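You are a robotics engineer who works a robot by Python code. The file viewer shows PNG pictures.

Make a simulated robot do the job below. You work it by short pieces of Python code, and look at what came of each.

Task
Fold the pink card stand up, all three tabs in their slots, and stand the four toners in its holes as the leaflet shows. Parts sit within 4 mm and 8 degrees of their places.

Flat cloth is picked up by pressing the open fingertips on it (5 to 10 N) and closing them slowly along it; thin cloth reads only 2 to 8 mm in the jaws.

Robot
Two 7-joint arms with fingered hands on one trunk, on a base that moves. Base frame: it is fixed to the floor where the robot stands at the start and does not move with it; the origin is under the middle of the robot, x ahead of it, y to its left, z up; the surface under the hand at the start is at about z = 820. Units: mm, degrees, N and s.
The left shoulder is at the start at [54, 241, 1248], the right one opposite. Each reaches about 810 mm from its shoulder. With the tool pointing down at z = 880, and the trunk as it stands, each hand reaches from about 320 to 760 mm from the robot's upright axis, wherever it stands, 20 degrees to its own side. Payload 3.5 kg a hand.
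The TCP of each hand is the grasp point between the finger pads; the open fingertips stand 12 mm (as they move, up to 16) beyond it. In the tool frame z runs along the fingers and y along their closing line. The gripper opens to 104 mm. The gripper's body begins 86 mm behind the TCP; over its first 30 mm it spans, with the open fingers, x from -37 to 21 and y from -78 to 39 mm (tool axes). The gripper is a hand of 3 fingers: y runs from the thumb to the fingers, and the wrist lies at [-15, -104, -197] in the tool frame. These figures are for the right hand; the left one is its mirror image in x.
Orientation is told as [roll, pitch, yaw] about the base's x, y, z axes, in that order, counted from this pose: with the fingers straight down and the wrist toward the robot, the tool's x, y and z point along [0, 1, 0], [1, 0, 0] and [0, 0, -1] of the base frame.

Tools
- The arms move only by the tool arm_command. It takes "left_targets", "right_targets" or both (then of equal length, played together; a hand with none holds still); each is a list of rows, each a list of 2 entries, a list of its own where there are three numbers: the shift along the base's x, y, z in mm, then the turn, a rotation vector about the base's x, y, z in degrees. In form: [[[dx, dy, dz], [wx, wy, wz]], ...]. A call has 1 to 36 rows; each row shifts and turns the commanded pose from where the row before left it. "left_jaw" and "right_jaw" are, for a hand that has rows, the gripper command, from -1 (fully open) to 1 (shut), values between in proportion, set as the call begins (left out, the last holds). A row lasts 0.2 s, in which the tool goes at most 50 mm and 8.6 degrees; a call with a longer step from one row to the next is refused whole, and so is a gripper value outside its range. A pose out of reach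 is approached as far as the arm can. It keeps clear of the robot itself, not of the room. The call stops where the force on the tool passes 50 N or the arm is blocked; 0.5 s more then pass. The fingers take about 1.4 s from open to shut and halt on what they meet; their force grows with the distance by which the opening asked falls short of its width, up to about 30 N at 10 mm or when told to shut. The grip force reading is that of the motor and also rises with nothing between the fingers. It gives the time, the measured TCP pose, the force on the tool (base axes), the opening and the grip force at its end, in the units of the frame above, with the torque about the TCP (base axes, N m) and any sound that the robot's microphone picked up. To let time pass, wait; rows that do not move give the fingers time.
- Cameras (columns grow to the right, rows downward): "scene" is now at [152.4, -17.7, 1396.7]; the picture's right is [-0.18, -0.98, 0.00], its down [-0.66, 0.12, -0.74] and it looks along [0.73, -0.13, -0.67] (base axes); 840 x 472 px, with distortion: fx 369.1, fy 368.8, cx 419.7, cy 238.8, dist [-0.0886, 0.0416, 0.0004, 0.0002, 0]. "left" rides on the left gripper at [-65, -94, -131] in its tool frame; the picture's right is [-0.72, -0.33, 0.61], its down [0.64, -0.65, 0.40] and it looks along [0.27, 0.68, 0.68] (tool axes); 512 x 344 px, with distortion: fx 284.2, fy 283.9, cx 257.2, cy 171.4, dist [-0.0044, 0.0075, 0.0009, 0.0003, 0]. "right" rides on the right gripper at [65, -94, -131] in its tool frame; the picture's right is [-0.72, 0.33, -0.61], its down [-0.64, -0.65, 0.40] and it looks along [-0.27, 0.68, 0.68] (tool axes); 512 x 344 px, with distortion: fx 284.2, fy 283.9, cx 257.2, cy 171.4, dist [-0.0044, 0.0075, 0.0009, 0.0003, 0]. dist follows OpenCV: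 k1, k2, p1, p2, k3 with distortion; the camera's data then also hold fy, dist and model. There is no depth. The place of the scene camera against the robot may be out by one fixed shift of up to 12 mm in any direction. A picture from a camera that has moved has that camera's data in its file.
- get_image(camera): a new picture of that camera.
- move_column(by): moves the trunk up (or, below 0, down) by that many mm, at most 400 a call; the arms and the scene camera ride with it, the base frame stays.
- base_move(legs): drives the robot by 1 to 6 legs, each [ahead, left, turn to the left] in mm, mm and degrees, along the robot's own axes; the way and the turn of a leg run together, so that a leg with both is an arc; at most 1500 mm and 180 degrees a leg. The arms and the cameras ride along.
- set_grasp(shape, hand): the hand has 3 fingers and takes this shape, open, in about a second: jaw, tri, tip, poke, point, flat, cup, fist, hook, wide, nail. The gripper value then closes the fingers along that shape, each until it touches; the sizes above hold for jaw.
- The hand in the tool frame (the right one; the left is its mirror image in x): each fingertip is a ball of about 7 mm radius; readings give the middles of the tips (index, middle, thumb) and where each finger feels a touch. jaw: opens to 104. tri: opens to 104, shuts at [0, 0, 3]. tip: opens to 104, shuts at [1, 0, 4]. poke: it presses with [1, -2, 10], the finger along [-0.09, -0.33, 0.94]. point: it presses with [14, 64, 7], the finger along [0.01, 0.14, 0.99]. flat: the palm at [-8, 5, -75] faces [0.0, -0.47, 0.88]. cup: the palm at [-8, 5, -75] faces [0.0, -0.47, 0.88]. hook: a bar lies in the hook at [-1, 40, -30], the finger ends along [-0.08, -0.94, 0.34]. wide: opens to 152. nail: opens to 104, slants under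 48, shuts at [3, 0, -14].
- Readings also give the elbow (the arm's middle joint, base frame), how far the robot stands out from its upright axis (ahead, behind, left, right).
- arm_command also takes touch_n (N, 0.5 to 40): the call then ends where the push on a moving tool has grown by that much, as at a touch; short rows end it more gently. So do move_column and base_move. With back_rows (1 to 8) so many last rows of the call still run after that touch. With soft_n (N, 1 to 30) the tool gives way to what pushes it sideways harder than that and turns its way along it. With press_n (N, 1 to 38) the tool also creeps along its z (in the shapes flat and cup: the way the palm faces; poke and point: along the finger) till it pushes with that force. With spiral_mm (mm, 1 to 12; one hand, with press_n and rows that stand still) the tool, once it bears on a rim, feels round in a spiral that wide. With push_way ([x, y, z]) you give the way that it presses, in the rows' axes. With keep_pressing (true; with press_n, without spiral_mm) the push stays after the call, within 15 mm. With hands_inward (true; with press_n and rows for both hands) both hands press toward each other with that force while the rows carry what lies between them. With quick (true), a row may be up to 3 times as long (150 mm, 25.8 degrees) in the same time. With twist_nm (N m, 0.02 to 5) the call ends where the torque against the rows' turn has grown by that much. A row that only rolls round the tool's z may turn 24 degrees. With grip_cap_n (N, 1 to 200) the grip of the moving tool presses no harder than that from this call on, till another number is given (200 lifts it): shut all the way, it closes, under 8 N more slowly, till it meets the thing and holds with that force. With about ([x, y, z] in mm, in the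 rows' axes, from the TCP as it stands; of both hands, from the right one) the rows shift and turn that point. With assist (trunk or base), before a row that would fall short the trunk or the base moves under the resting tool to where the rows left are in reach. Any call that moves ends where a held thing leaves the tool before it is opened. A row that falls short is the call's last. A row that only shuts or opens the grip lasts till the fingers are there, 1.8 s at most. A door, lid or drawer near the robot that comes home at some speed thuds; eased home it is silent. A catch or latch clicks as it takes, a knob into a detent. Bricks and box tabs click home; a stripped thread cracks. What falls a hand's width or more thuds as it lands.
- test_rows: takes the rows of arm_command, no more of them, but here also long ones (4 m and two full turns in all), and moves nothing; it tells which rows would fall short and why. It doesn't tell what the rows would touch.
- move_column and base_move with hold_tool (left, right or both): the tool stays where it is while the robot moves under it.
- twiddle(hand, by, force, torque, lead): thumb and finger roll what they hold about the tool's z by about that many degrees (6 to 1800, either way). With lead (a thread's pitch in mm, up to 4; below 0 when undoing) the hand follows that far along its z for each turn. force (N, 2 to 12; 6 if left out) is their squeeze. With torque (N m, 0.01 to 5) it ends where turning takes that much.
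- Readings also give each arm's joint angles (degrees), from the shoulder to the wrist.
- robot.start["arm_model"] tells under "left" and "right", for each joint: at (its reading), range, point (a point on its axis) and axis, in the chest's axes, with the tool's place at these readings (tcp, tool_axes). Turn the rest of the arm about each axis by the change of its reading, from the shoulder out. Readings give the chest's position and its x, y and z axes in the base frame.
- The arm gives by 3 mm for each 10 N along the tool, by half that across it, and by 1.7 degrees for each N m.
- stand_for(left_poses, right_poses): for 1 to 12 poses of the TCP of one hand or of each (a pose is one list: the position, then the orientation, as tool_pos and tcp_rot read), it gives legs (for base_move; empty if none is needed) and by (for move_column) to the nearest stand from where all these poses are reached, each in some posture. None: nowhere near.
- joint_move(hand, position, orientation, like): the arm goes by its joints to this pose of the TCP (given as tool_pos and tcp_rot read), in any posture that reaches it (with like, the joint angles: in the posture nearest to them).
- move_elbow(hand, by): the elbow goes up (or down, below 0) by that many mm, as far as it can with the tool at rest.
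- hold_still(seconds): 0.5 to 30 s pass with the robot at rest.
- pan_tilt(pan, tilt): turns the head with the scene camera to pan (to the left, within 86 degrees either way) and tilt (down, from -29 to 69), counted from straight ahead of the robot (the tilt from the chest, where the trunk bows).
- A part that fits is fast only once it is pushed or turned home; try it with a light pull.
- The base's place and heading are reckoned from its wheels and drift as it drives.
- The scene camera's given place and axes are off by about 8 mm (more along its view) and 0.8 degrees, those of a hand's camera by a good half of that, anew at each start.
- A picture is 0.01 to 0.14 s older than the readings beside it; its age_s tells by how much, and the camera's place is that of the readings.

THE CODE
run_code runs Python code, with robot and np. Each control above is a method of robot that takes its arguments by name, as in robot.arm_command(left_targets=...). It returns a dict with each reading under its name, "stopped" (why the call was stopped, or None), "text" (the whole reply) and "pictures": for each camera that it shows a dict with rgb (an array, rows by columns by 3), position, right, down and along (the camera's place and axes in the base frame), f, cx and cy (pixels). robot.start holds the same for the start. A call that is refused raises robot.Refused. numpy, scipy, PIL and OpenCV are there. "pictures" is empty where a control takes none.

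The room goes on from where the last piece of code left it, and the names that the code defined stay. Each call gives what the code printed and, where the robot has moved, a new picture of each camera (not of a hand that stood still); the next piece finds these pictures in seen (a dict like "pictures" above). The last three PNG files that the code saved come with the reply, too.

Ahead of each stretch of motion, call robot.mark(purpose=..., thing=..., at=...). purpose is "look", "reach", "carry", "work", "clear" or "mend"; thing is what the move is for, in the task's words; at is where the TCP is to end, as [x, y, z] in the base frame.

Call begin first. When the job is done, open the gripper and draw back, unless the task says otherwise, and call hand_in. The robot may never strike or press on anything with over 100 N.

Request:
begin()

```text
The code runs in /workdir/runs/start0.
time_s: 0.0
left_tool_pos: [446.1, 198.7, 1041.4]
left_tcp_rot: [0.0, 0.0, -0.1]
left_force: [-0.1, 0.1, 0.3]
left_ft_torque: [-0.01, 0.04, 0.01]
left_finger_gap: 103.6
left_grasp_force: 0.1
left_shape: jaw
left_fingertips: [[-5.0, 58.4, 3.8], [11.3, 58.6, 4.0], [0.5, -58.7, 2.3]]
left_joint angles: [39.1, 27.7, -23.4, 132.0, 26.2, -114.5, 38.9]
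left_elbow: [227.9, 369.5, 1036.2]
right_tool_pos: [442.8, -151.3, 1009.4]
right_tcp_rot: [-0.1, 0.0, 0.0]
right_force: [0.1, 0.7, 0.2]
right_ft_torque: [0.0, 0.01, 0.01]
right_finger_gap: 103.5
right_grasp_force: 0.0
right_shape: jaw
right_fingertips: [[5.5, 58.2, 2.4], [-10.4, 59.5, 4.0], [-0.2, -58.9, 1.7]]
right_joint angles: [32.0, 12.5, -24.5, 130.1, 7.6, -115.2, 29.7]
right_elbow: [212.6, -295.3, 995.8]
trunk travel left (down, up): [-344.0, 410.0]
robot x, y, heading: [-0.5, 3.6, 0.0]
stands out: [522.0, 240.0, 441.0, 358.0]
chest position: [34.4, 1.2, 1250.2]
chest axes: [[0.9955, 0.0, -0.0946], [0.0, 1.0, 0.0], [0.0946, 0.0, 0.9955]]
head pan, tilt: [-10.2, 42.3]
at 0 s; pictures: scene, right, left
```

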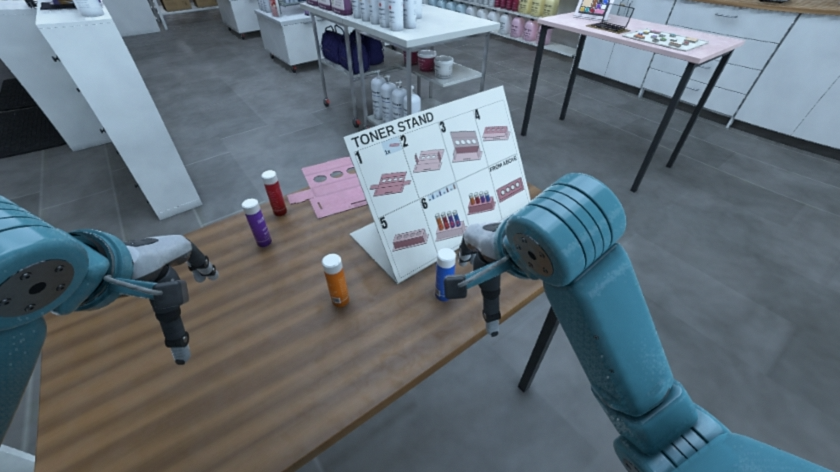

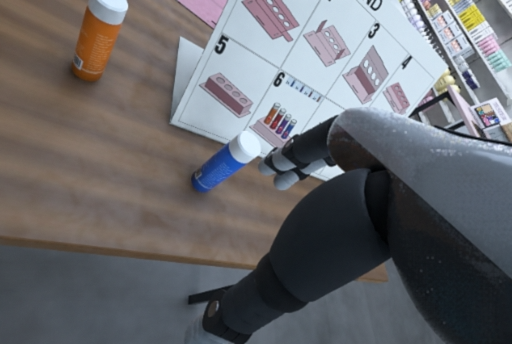

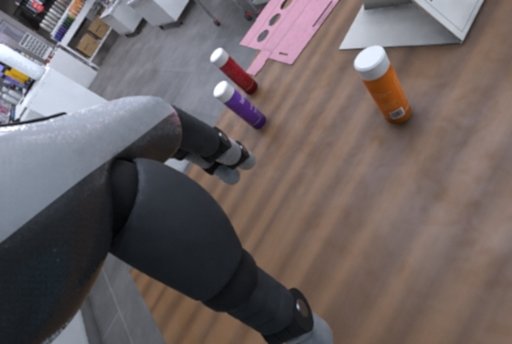

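```python
import numpy as np, cv2, os
from PIL import Image
print(os.getcwd())
S=robot.start
print(S.keys())
print(S['text'])
for k,p in S['pictures'].items():
    print(k,{kk:(vv if kk!='rgb' else vv.shape) for kk,vv in p.items()})
def save(img,name,box=None,s=1):
    im=Image.fromarray(np.asarray(img).astype(np.uint8))
    if box: im=im.crop(box)
    if s!=1: im=im.resize((int(im.width*s),int(im.height*s)),Image.LANCZOS)
    im.save(name)
save(S['pictures']['scene']['rgb'],'a.png',(330,75,550,295),5)
save(S['pictures']['right']['rgb'],'b.png',(160,0,460,200),4)
save(S['pictures']['scene']['rgb'],'c.png',(220,130,400,260),6)
print(S['arm_model'])
```

```text
/workdir/runs/start0
dict_keys(['stopped', 'text', 'time_s', 'left_tool_pos', 'left_tcp_rot', 'left_force', 'left_ft_torque', 'left_finger_gap', 'left_grasp_force', 'left_shape', 'left_fingertips', 'left_joint angles', 'left_elbow', 'right_tool_pos', 'right_tcp_rot', 'right_force', 'right_ft_torque', 'right_finger_gap', 'right_grasp_force', 'right_shape', 'right_fingertips', 'right_joint angles', 'right_elbow', 'trunk travel left (down, up)', 'robot x, y, heading', 'stands out', 'chest position', 'chest axes', 'head pan, tilt', 'pictures', 'arm_model'])
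time_s: 0.0
left_tool_pos: [446.1, 198.7, 1041.4]
left_tcp_rot: [0.0, 0.0, -0.1]
left_force: [-0.1, 0.1, 0.3]
left_ft_torque: [-0.01, 0.04, 0.01]
left_finger_gap: 103.6
left_grasp_force: 0.1
left_shape: jaw
left_fingertips: [[-5.0, 58.4, 3.8], [11.3, 58.6, 4.0], [0.5, -58.7, 2.3]]
left_joint angles: [39.1, 27.7, -23.4, 132.0, 26.2, -114.5, 38.9]
left_elbow: [227.9, 369.5, 1036.2]
right_tool_pos: [442.8, -151.3, 1009.4]
right_tcp_rot: [-0.1, 0.0, 0.0]
right_force: [0.1, 0.7, 0.2]
right_ft_torque: [0.0, 0.01, 0.01]
right_finger_gap: 103.5
right_grasp_force: 0.0
right_shape: jaw
right_fingertips: [[5.5, 58.2, 2.4], [-10.4, 59.5, 4.0], [-0.2, -58.9, 1.7]]
right_joint angles: [32.0, 12.5, -24.5, 130.1, 7.6, -115.2, 29.7]
right_elbow: [212.6, -295.3, 995.8]
trunk travel left (down, up): [-344.0, 410.0]
robot x, y, heading: [-0.5, 3.6, 0.0]
stands out: [522.0, 240.0, 441.0, 358.0]
chest position: [34.4, 1.2, 1250.2]
chest axes: [[0.9955, 0.0, -0.0946], [0.0, 1.0, 0.0], [0.0946, 0.0, 0.9955]]
head pan, tilt: [-10.2, 42.3]
scene {'position': array([ 152.4,  -17.7, 1396.7]), 'right': array([-0.1763, -0.9843,  0.    ]), 'down': array([-0.6621,  0.1186, -0.7399]), 'along': array([ 0.7284, -0.1305, -0.6727]), 'f': 369.1, 'cx': 419.7, 'cy': 238.8, 'fy': 368.8, 'dist': array([-0.0886,  0.0416,  0.0004,  0.0002,  0.    ]), 'model': 'radial', 'age_s': 0.032, 'rgb': (472, 840, 3)}
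right {'position': array([ 350.4,  -87. , 1141. ]), 'right': array([ 0.326 , -0.7199,  0.6128]), 'down': array([-0.653 , -0.6402, -0.4047]), 'along': array([ 0.6836, -0.2683, -0.6788]), 'f': 284.2, 'cx': 257.2, 'cy': 171.4, 'fy': 283.9, 'dist': array([-0.0044,  0.0075,  0.0009,  0.0003,  0.    ]), 'model': 'radial', 'age_s': 0.02, 'rgb': (344, 512, 3)}
left {'position': array([ 352.7,  135.2, 1171.4]), 'right': array([-0.3261, -0.7196, -0.6131]), 'down': array([-0.6532,  0.6403, -0.4041]), 'along': array([ 0.6833,  0.2687, -0.6788]), 'f': 284.2, 'cx': 257.2, 'cy': 171.4, 'fy': 283.9, 'dist': array([-0.0044,  0.0075,  0.0009,  0.0003,  0.    ]), 'model': 'radial', 'age_s': 0.019, 'rgb': (344, 512, 3)}
{'left': {'at': [39.07, 27.66, -23.38, 131.99, 26.23, -114.51, 38.93], 'range': [[-66.0, 170.0], [-23.0, 147.0], [-147.0, 147.0], [2.0, 144.0], [-164.0, 164.0], [-115.0, 115.0], [-172.0, 172.0]], 'point': [[20.0, 173.5, 0.0], [20.0, 240.5, 0.0], [70.5, 282.5, -62.2], [212.2, 370.4, -194.9], [261.6, 322.6, -131.4], [307.5, 214.4, 17.0], [344.6, 214.4, -23.6]], 'axis': [[0.0, -1.0, 0.0], [0.7763, 0.0, 0.6303], [-0.5583, -0.4642, 0.6876], [-0.0394, -0.813, -0.5809], [-0.2424, 0.5718, -0.7838], [-0.4638, -0.7779, -0.424], [-0.6747, 0.0, 0.7381]], 'slides': [False, False, False, False, False, False, False], 'tcp': [430.2, 199.3, -169.4], 'tool_axes': [[0.0, 1.0, 0.0], [0.9955, 0.0, 0.0947], [0.0947, 0.0, -0.9955]]}, 'right': {'at': [31.99, 12.5, -24.48, 130.1, 7.56, -115.17, 29.72], 'range': [[-66.0, 170.0], [-23.0, 147.0], [-147.0, 147.0], [2.0, 144.0], [-164.0, 164.0], [-115.0, 115.0], [-172.0, 172.0]], 'point': [[20.0, -173.5, 0.0], [20.0, -240.5, 0.0], [66.8, -260.1, -74.9], [199.5, -294.2, -238.1], [252.2, -251.5, -173.6], [307.8, -166.5, -13.8], [344.9, -166.5, -54.4]], 'axis':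 [[0.0, -1.0, 0.0], [-0.8481, 0.0, -0.5298], [0.5172, -0.2165, -0.828], [0.247, -0.8885, 0.3866], [0.2937, 0.4489, 0.8439], [0.3663, -0.8683, 0.3343], [0.6742, 0.0001, -0.7385]], 'slides': [False, False, False, False, False, False, False], 'tcp': [430.4, -151.4, -200.4], 'tool_axes': [[-0.0003, 1.0, -0.0002], [0.9956, 0.0003, 0.094], [0.094, -0.0001, -0.9956]]}}
at 0 s; pictures: a.png, b.png, c.png
```

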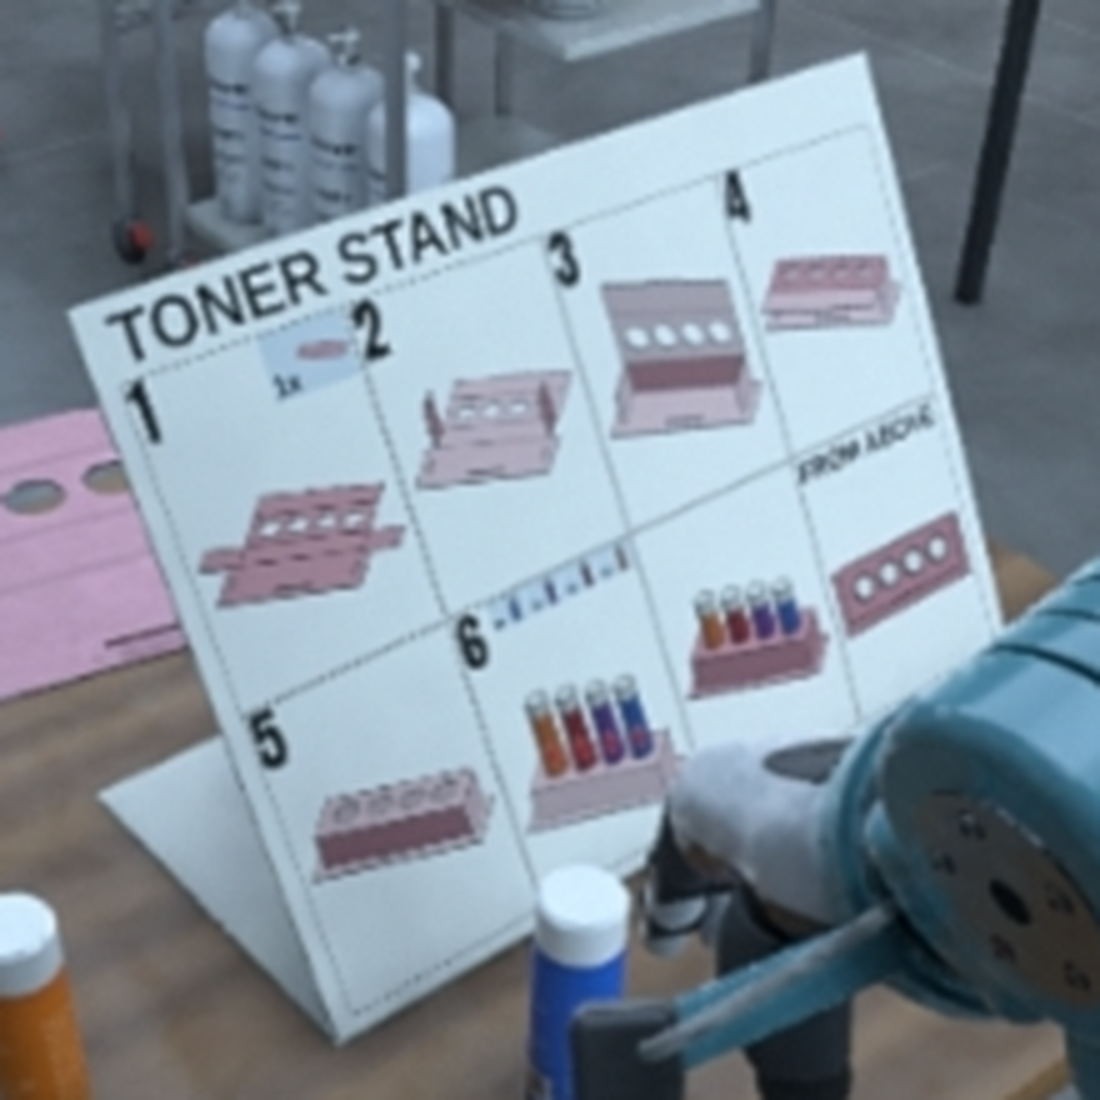

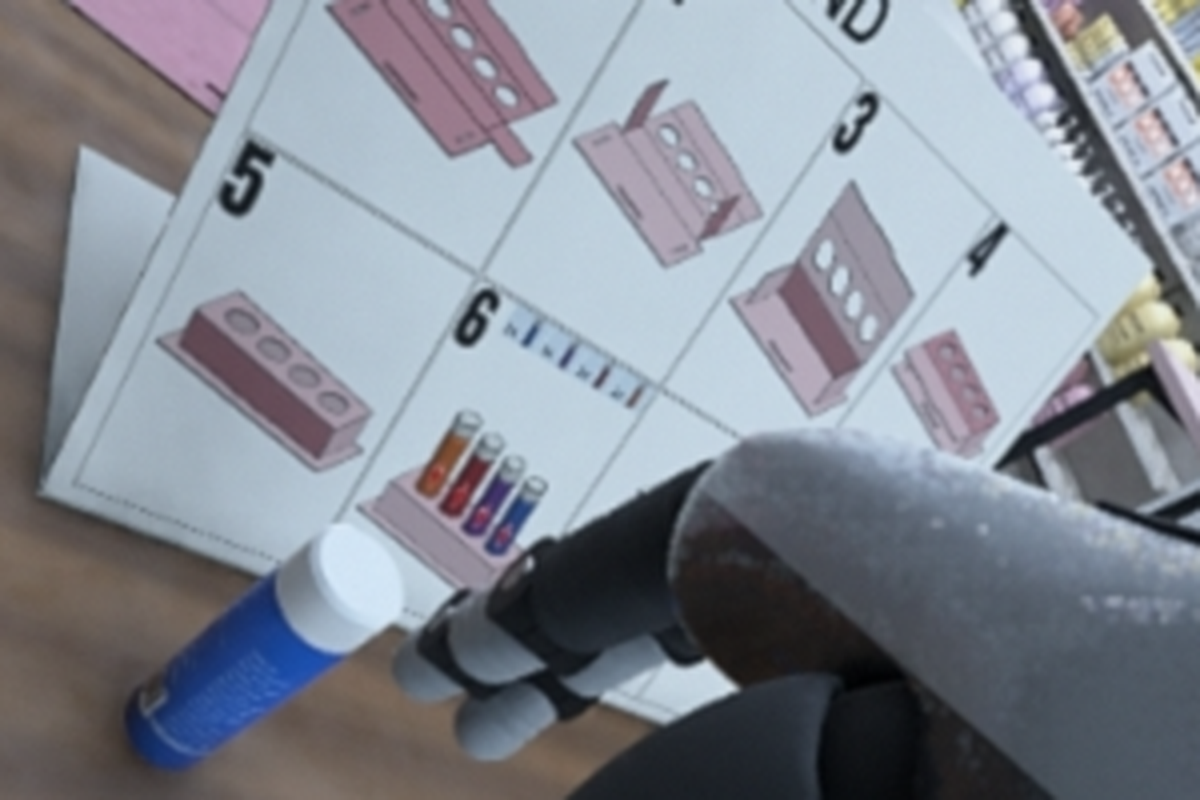

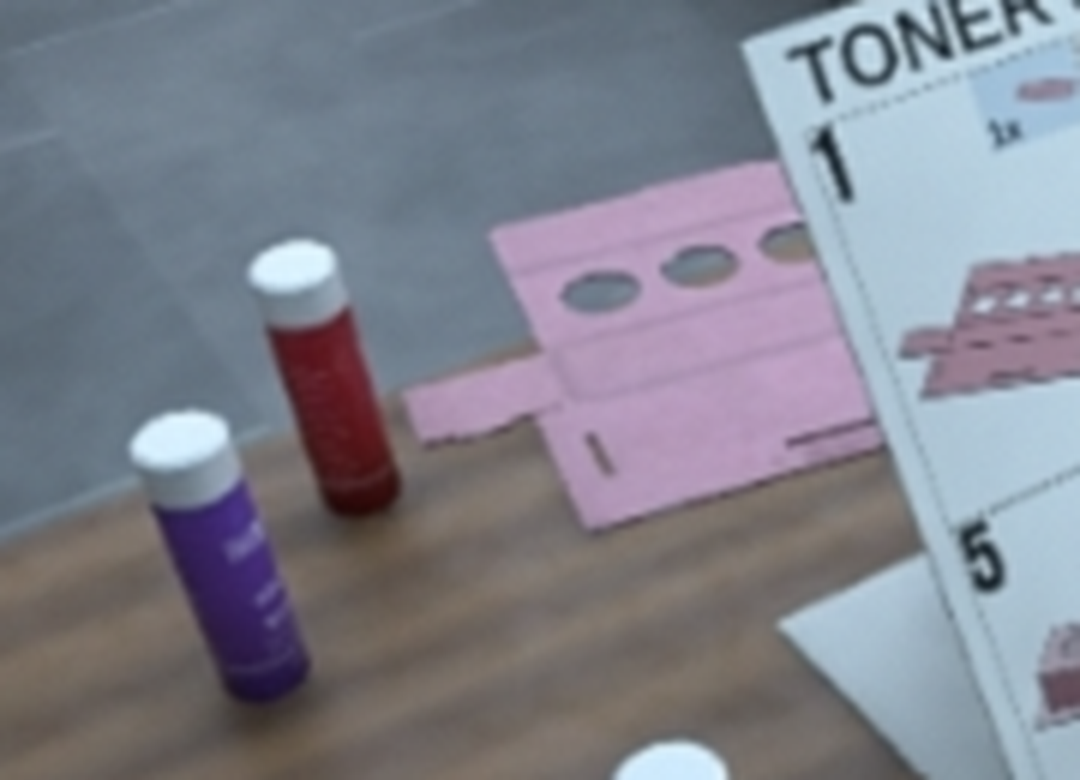

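```python
def K(p): return np.array([[p['f'],0,p['cx']],[0,p.get('fy',p['f']),p['cy']],[0,0,1.]])
def Rm(p): return np.array([p['right'],p['down'],p['along']],float)
def ray(p,u,v):
    x=cv2.undistortPoints(np.array([[[u,v]]],float),K(p),np.array(p['dist'],float))[0,0]
    d=Rm(p).T@np.array([x[0],x[1],1.]); return d/np.linalg.norm(d)
def hit(p,u,v,z):
    d=ray(p,u,v); o=np.array(p['position'],float); return o+d*(z-o[2])/d[2]
def proj(p,P):
    P=np.atleast_2d(np.array(P,float)); Q=(P-np.array(p['position'],float))@Rm(p).T
    x=Q[:,0]/Q[:,2]; y=Q[:,1]/Q[:,2]; k1,k2,p1,p2,k3=p['dist']; r2=x*x+y*y
    f=1+k1*r2+k2*r2*r2+k3*r2**3
    xd=x*f+2*p1*x*y+p2*(r2+2*x*x); yd=y*f+p1*(r2+2*y*y)+2*p2*x*y
    uv=np.stack([p['f']*xd+p['cx'],p.get('fy',p['f'])*yd+p['cy']],1)
    uv[Q[:,2]<=1]=-1e4
    return uv
def tri(obs):
    A=np.zeros((3,3));b=np.zeros(3)
    for p,u,v in obs:
        d=ray(p,u,v);M=np.eye(3)-np.outer(d,d);A+=M;b+=M@np.array(p['position'],float)
    X=np.linalg.solve(A,b)
    return X,[np.round(proj(p,X)[0]-[u,v],1) for p,u,v in obs]
def topview(p,xr,yr,z,s=1.0,grid=50,name=None):
    xs=np.arange(xr[1],xr[0],-1/s); ys=np.arange(yr[1],yr[0],-1/s)
    X,Y=np.meshgrid(xs,ys,indexing='ij')
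    uv=proj(p,np.stack([X.ravel(),Y.ravel(),np.full(X.size,z)],1)).astype(np.float32)
    im=cv2.remap(np.ascontiguousarray(p['rgb']),uv[:,0].reshape(X.shape),uv[:,1].reshape(X.shape),cv2.INTER_CUBIC)
    if grid:
        ov=im.copy()
        for x in range(int(np.ceil(xr[0]/grid)*grid),int(xr[1]),grid):
            r=int((xr[1]-x)*s); cv2.line(ov,(0,r),(im.shape[1],r),(255,255,0),1); cv2.putText(im,str(x),(2,r-2),0,0.4,(255,255,0),1);cv2.putText(ov,str(x),(2,r-2),0,0.4,(255,255,0),1)
        for y in range(int(np.ceil(yr[0]/grid)*grid),int(yr[1]),grid):
            c=int((yr[1]-y)*s); cv2.line(ov,(c,0),(c,im.shape[0]),(255,255,0),1); cv2.putText(im,str(y),(c+2,12),0,0.4,(255,255,0),1);cv2.putText(ov,str(y),(c+2,12),0,0.4,(255,255,0),1)
        im=cv2.addWeighted(im,0.7,ov,0.3,0)
    if name: Image.fromarray(im).save(name)
    return im
P0=S['pictures']
topview(P0['scene'],(100,1300),(-600,700),820,0.9,100,'a.png')
topview(P0['left'],(500,1200),(-300,500),820,1.3,100,'b.png')
topview(P0['right'],(300,1200),(-600,300),820,1.2,100,'c.png')
sc=P0['scene'];L=P0['left'];R=P0['right']
print('orange cap',tri([(sc,331.5,261),(L,370,58)]))
print('red cap',tri([(sc,269,174.5),(L,217,55)]))
print('purple cap',tri([(sc,250,203.5),(L,221,89)]))
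print('blue cap',tri([(sc,446.5,254),(R,249,143)]))
print('leaflet corner',tri([(sc,398,283),(L,461,43),(R,170,123)]))
print('leaflet back corner',tri([(sc,350,234),(L,340,49),(R,180,37)]))
print('card corner',tri([(sc,318.5,218),(L,292,64)]))
```

```text
orange cap (array([604.54682726,  52.53170528, 944.47029391]), [array([0.7, 3.4]), array([-4. , -3.8])])
red cap (array([956.77355476, 204.00001801, 918.06667958]), [array([2. , 1.5]), array([-2.7, -0.2])])
purple cap (array([849.78156452, 233.28597368, 913.52335281]), [array([2.1, 1.6]), array([-2.9, -0.2])])
blue cap (array([ 741.89097509, -185.31976974,  794.08362492]), [array([-0.5,  0.2]), array([0.6, 0.4])])
leaflet corner (array([628.65914864, -61.50618369, 831.18431859]), [array([1.2, 5. ]), array([-2. , -2.1]), array([ 2.5, -3.9])])
leaflet back corner (array([800.8053857 ,  26.49725352, 824.41284242]), [array([1.5, 4.5]), array([-2.6, -0.4]), array([ 3. , -2.9])])
card corner (array([882.26962803, 101.04357417, 822.76450728]), [array([1.4, 2.7]), array([-3.2, -1.7])])
at 0 s; pictures: a.png, b.png, c.png
```

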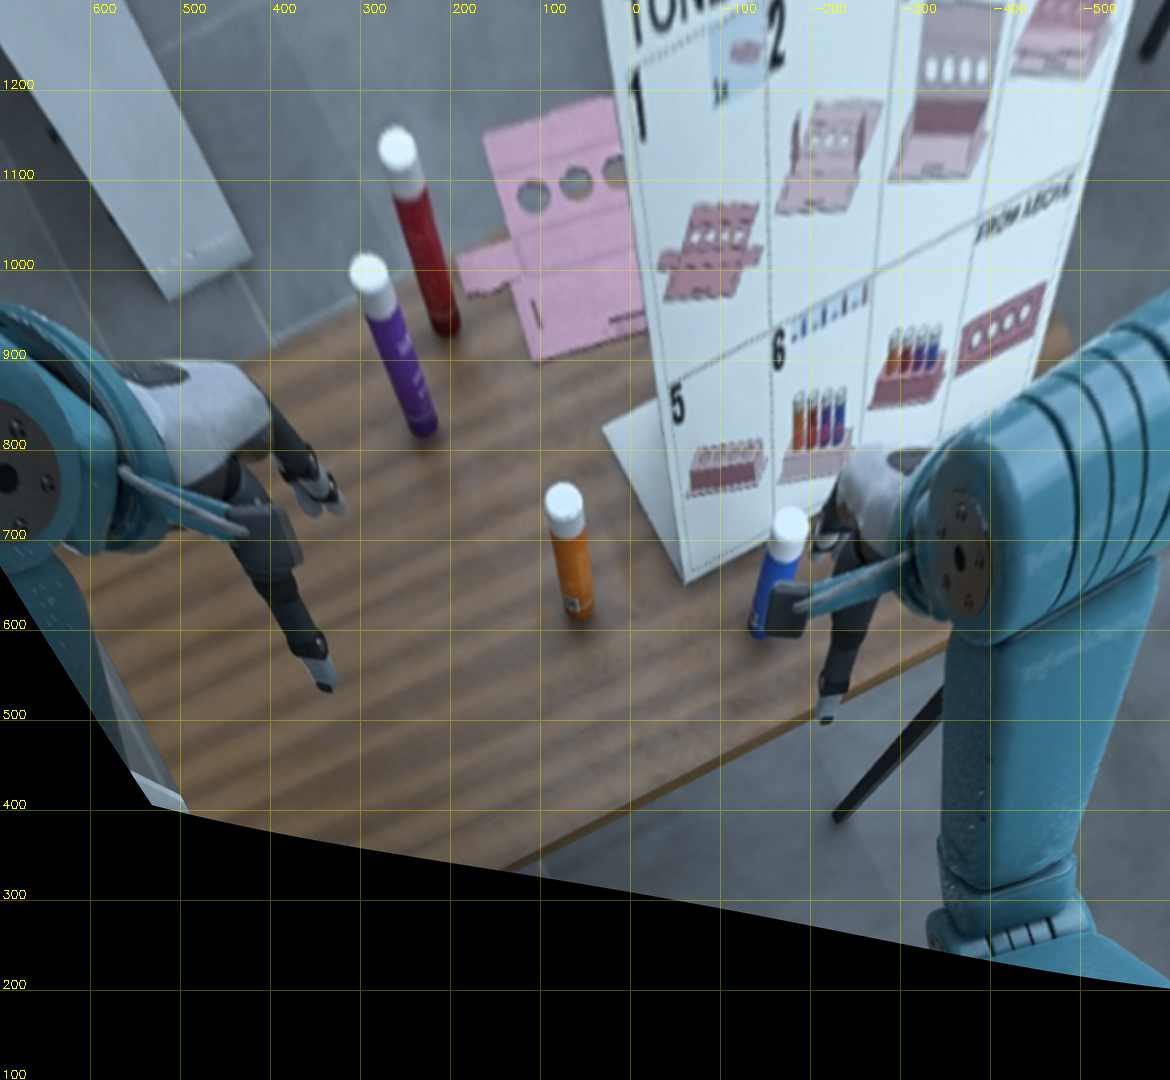

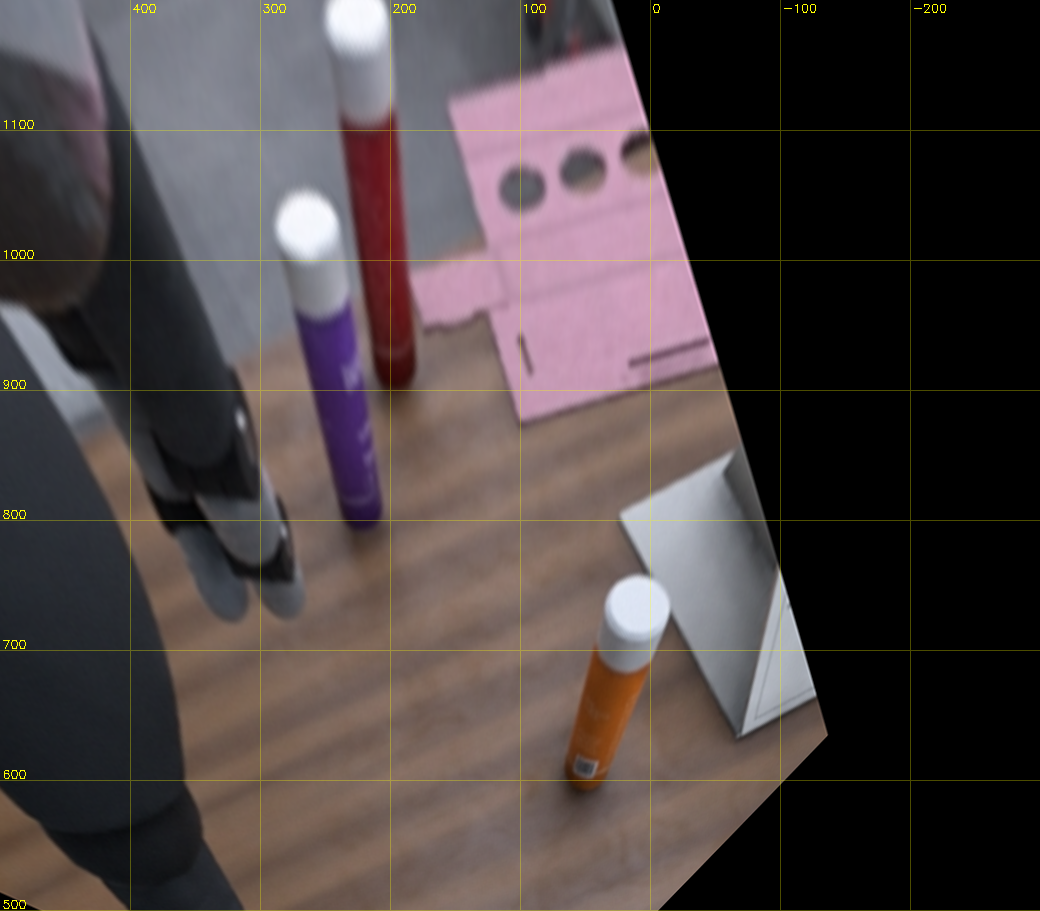

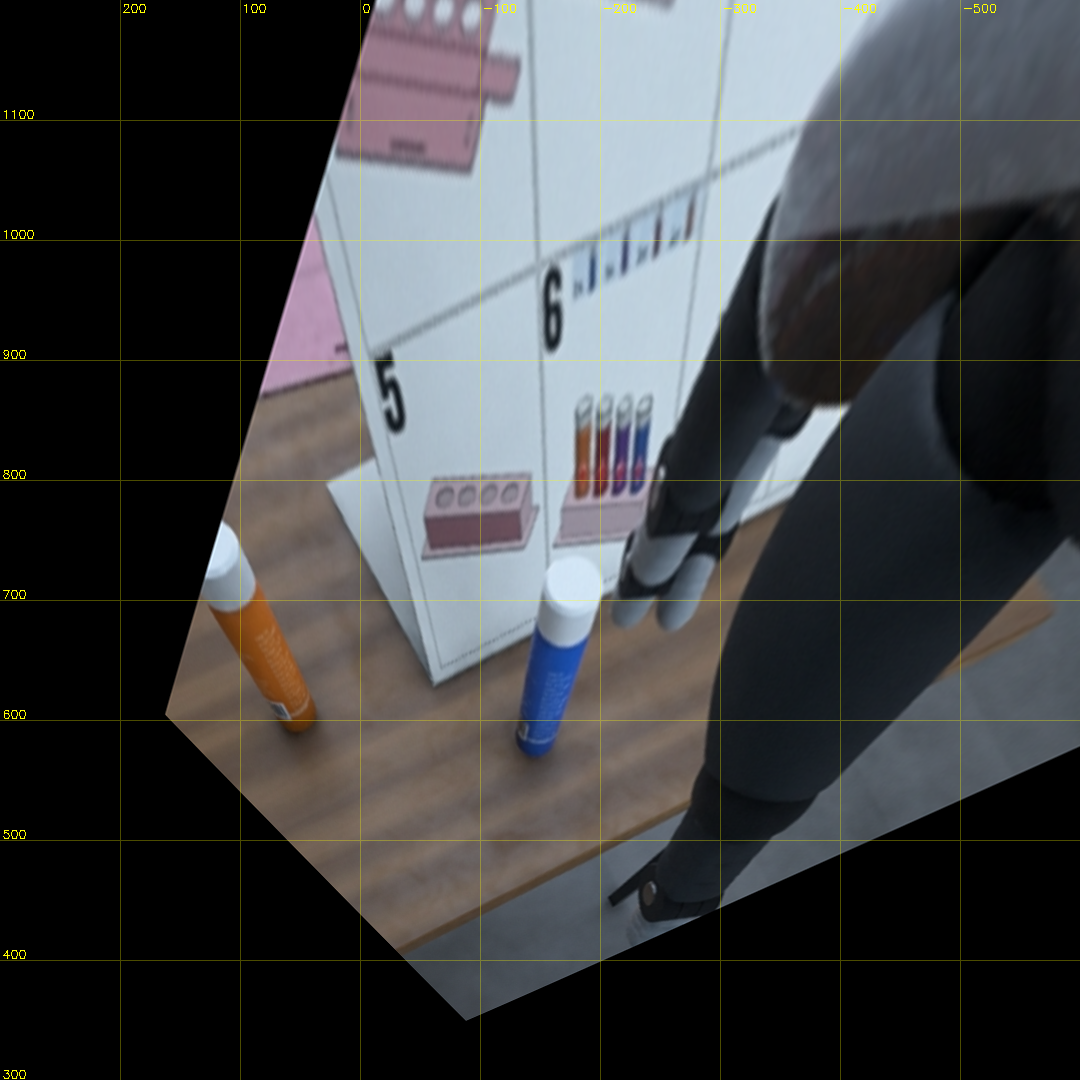

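```python
topview(sc,(0,4000),(-2500,2500),0,0.24,500,'a.png')
# leaflet plane
for nm,(u,v) in dict(TL=(343.5,137.5),TR=(503,85.5),BL=(398,283)).items(): print(nm,ray(sc,u,v))
def rectify(p,O,U,V,ur,vr,s,name=None):
    us=np.arange(ur[0],ur[1],1/s); vs=np.arange(vr[1],vr[0],-1/s)
    VV,UU=np.meshgrid(vs,us,indexing='ij')
    X=np.array(O)[None]+UU.reshape(-1,1)*np.array(U)[None]+VV.reshape(-1,1)*np.array(V)[None]
    uv=proj(p,X).astype(np.float32)
    im=cv2.remap(np.ascontiguousarray(p['rgb']),uv[:,0].reshape(UU.shape),uv[:,1].reshape(UU.shape),cv2.INTER_CUBIC)
    if name: Image.fromarray(im).save(name)
    return im
a=np.radians(26); U=np.array([np.sin(a),-np.cos(a),0]); N=np.array([np.cos(a),np.sin(a),0]); t=np.radians(20)
V=N*np.sin(t)+np.array([0,0,np.cos(t)])
rectify(sc,hit(sc,398,283,820),U,V,(-10,450),(-10,350),2.6,'b.png');
rectify(R,hit(R,170,123,820),U,V,(-10,450),(-10,350),2.6,'c.png');
```

```text
TL [ 0.89642655  0.03961652 -0.44141815]
TR [ 0.87226623 -0.36665293 -0.32360047]
BL [ 0.65346567 -0.05778927 -0.75474699]
at 0 s; pictures: a.png, b.png, c.png
```

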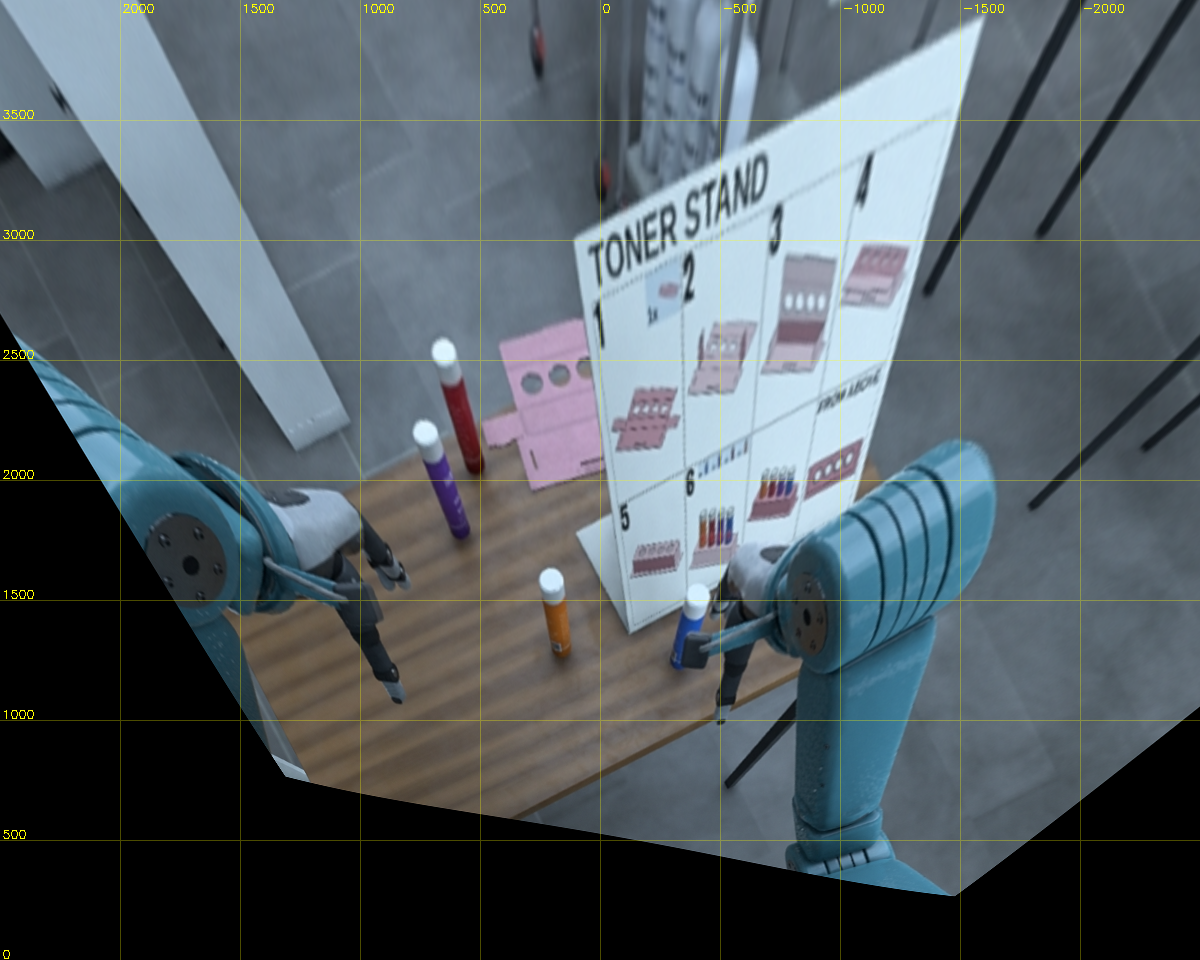

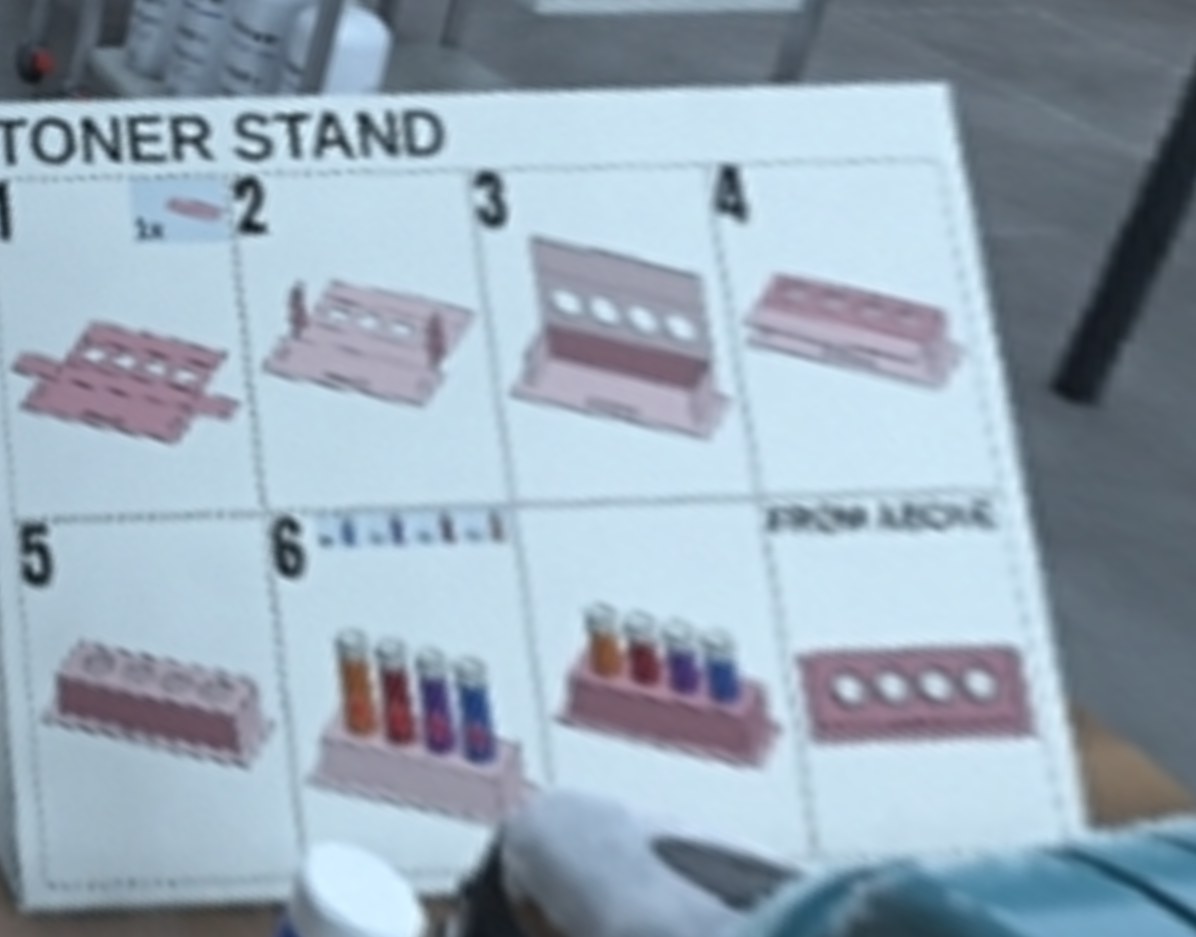

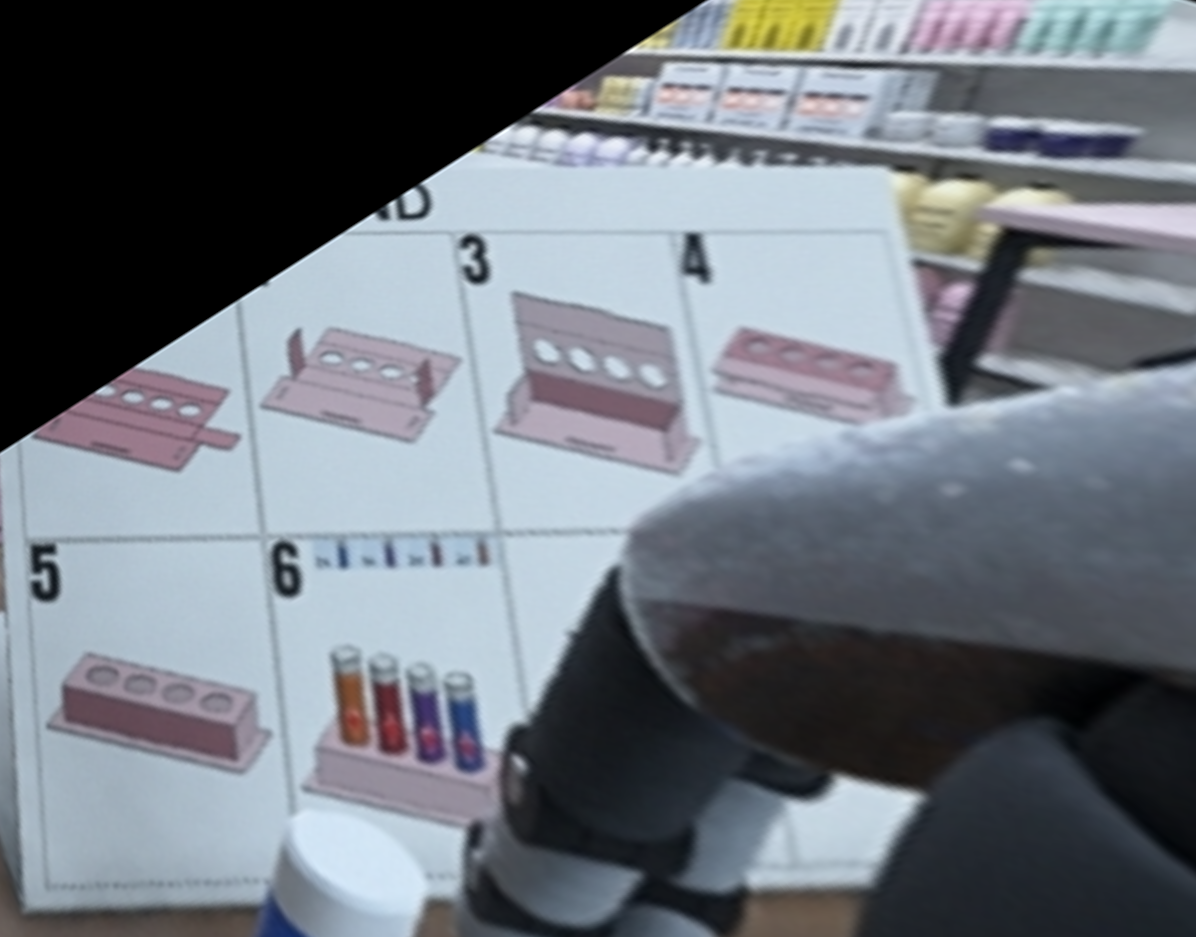

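```python
from scipy.spatial.transform import Rotation as Rot, Slerp
import pickle,time
R0=np.array([[0,1,0],[1,0,0],[0,0,-1.]]).T
def ori2R(o): return Rot.from_euler('xyz',o,degrees=True).as_matrix()@R0
def R2ori(Rr): return Rot.from_matrix(Rr@R0.T).as_euler('xyz',degrees=True)
LOG=[]
ST={}
def upd(r):
    for k,v in r.items():
        if k not in('pictures','text'): ST[k]=v
    for c,p in r.get('pictures',{}).items():
        LOG.append(dict(cam=c,p=p,st=dict(ST)))
    return r
upd(S)
def snap(c):
    r=robot.get_image(camera=c)
    if 'pictures' in r:
        upd(r); return r['pictures'][c]
    print(r.keys()); return r
def cyl(p,c,z0,h,r,im=None,col=(0,255,0),s=4):
    t=np.linspace(0,2*np.pi,40)
    for z in (z0,z0+h):
        uv=proj(p,np.stack([c[0]+r*np.cos(t),c[1]+r*np.sin(t),np.full(40,z)],1))
        cv2.polylines(im,[((uv+0.5)*s-0.5).round().astype(np.int32)],True,col,1)
def big(p,s=4): return cv2.resize(np.ascontiguousarray(p['rgb']),None,fx=s,fy=s,interpolation=cv2.INTER_CUBIC)
im=big(R); cyl(R,(586,-145),820,108,15,im); cyl(R,(606,50),820,108,15,im); save(im,'a.png',(200,0,1200,850))
robot.mark(purpose='look',thing='the way round the table',at=ST['right_tool_pos'])
r=upd(robot.pan_tilt(pan=62,tilt=42)); print(r.keys(), r['pictures'].keys())
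pl=snap('scene'); save(pl['rgb'],'b.png',s=1.4)
```

```text
dict_keys(['stopped', 'text', 'time_s', 'left_tool_pos', 'left_tcp_rot', 'left_force', 'left_ft_torque', 'left_finger_gap', 'left_grasp_force', 'left_shape', 'left_fingertips', 'left_joint angles', 'left_elbow', 'right_tool_pos', 'right_tcp_rot', 'right_force', 'right_ft_torque', 'right_finger_gap', 'right_grasp_force', 'right_shape', 'right_fingertips', 'right_joint angles', 'right_elbow', 'trunk travel left (down, up)', 'robot x, y, heading', 'stands out', 'chest position', 'chest axes', 'head pan, tilt', 'pictures']) dict_keys([])
at 2 s; pictures: scene, a.png, b.png
```

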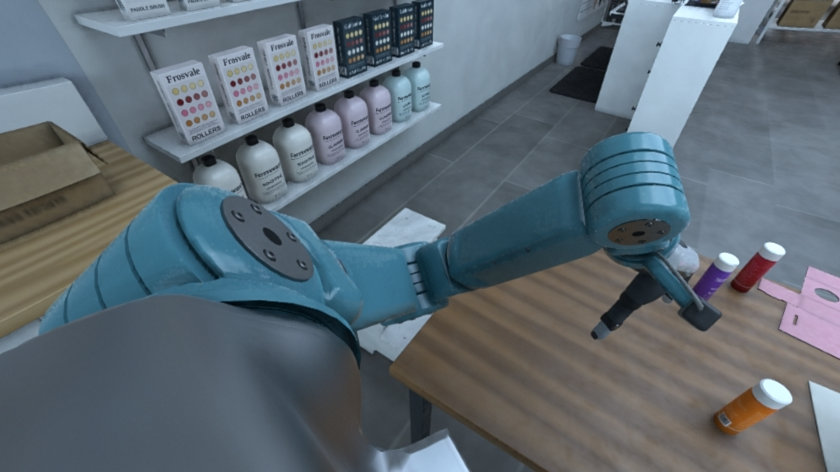

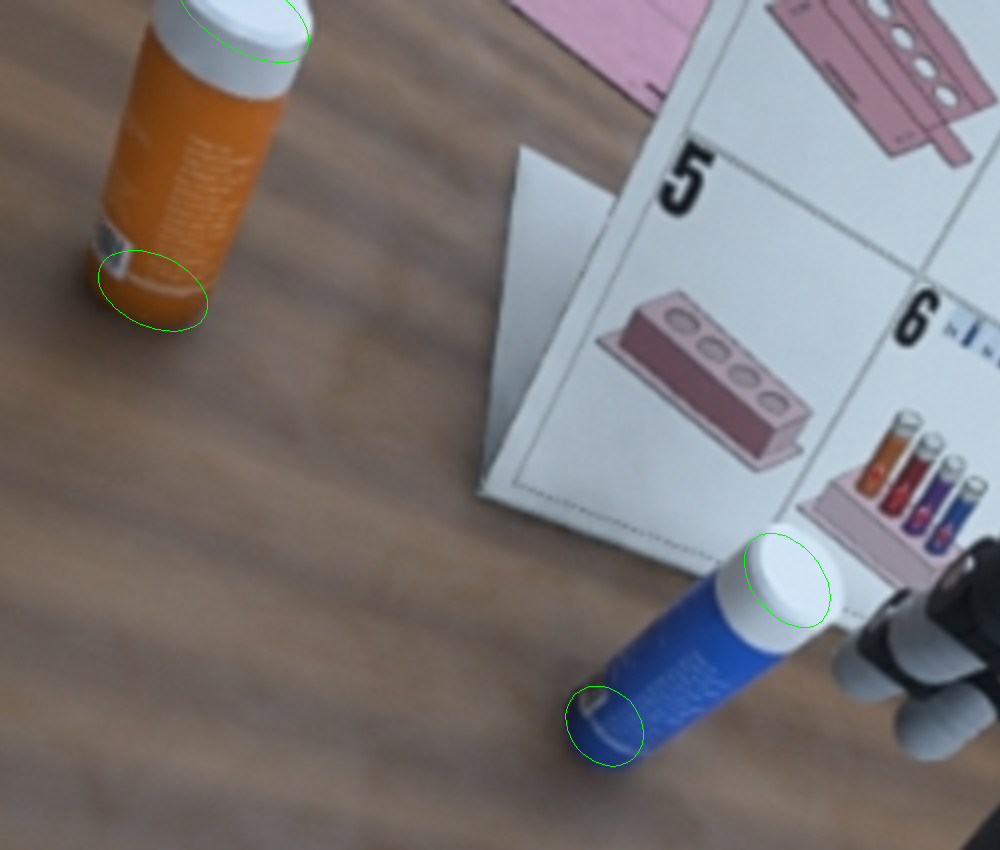

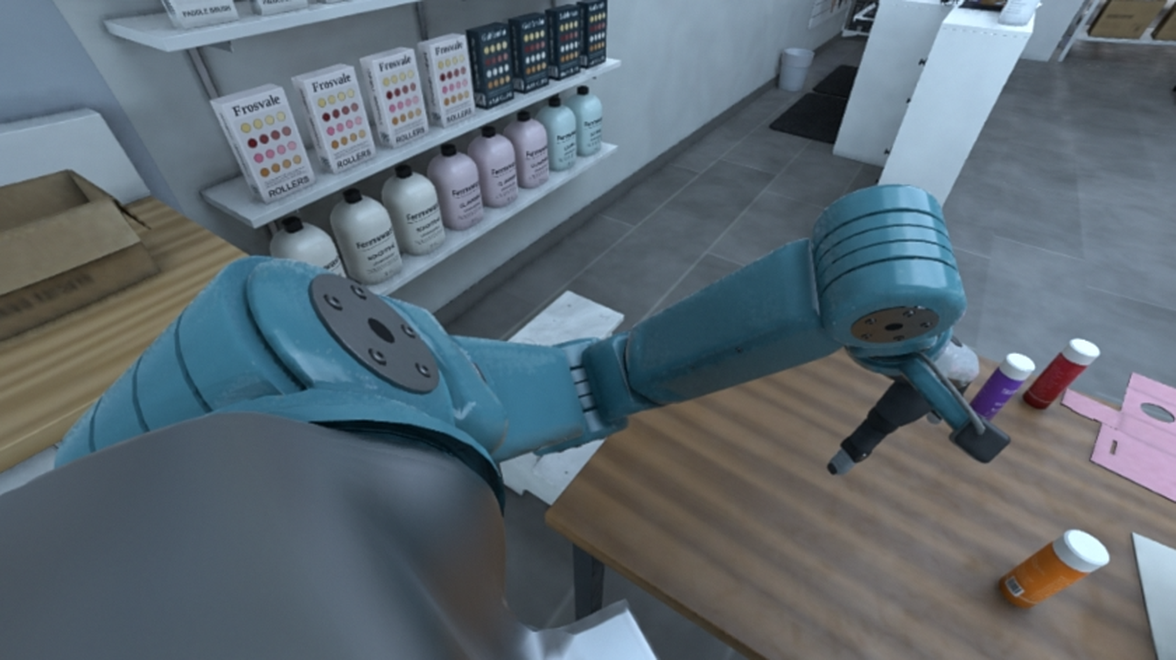

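```python
r=upd(robot.pan_tilt(pan=-58,tilt=38))
pr=snap('scene'); save(pr['rgb'],'b.png',s=1.4)
topview(pr,(-2000,3500),(-4000,1000),0,0.2,500,'a.png');
```

```text
at 4 s; pictures: scene, b.png, a.png
```

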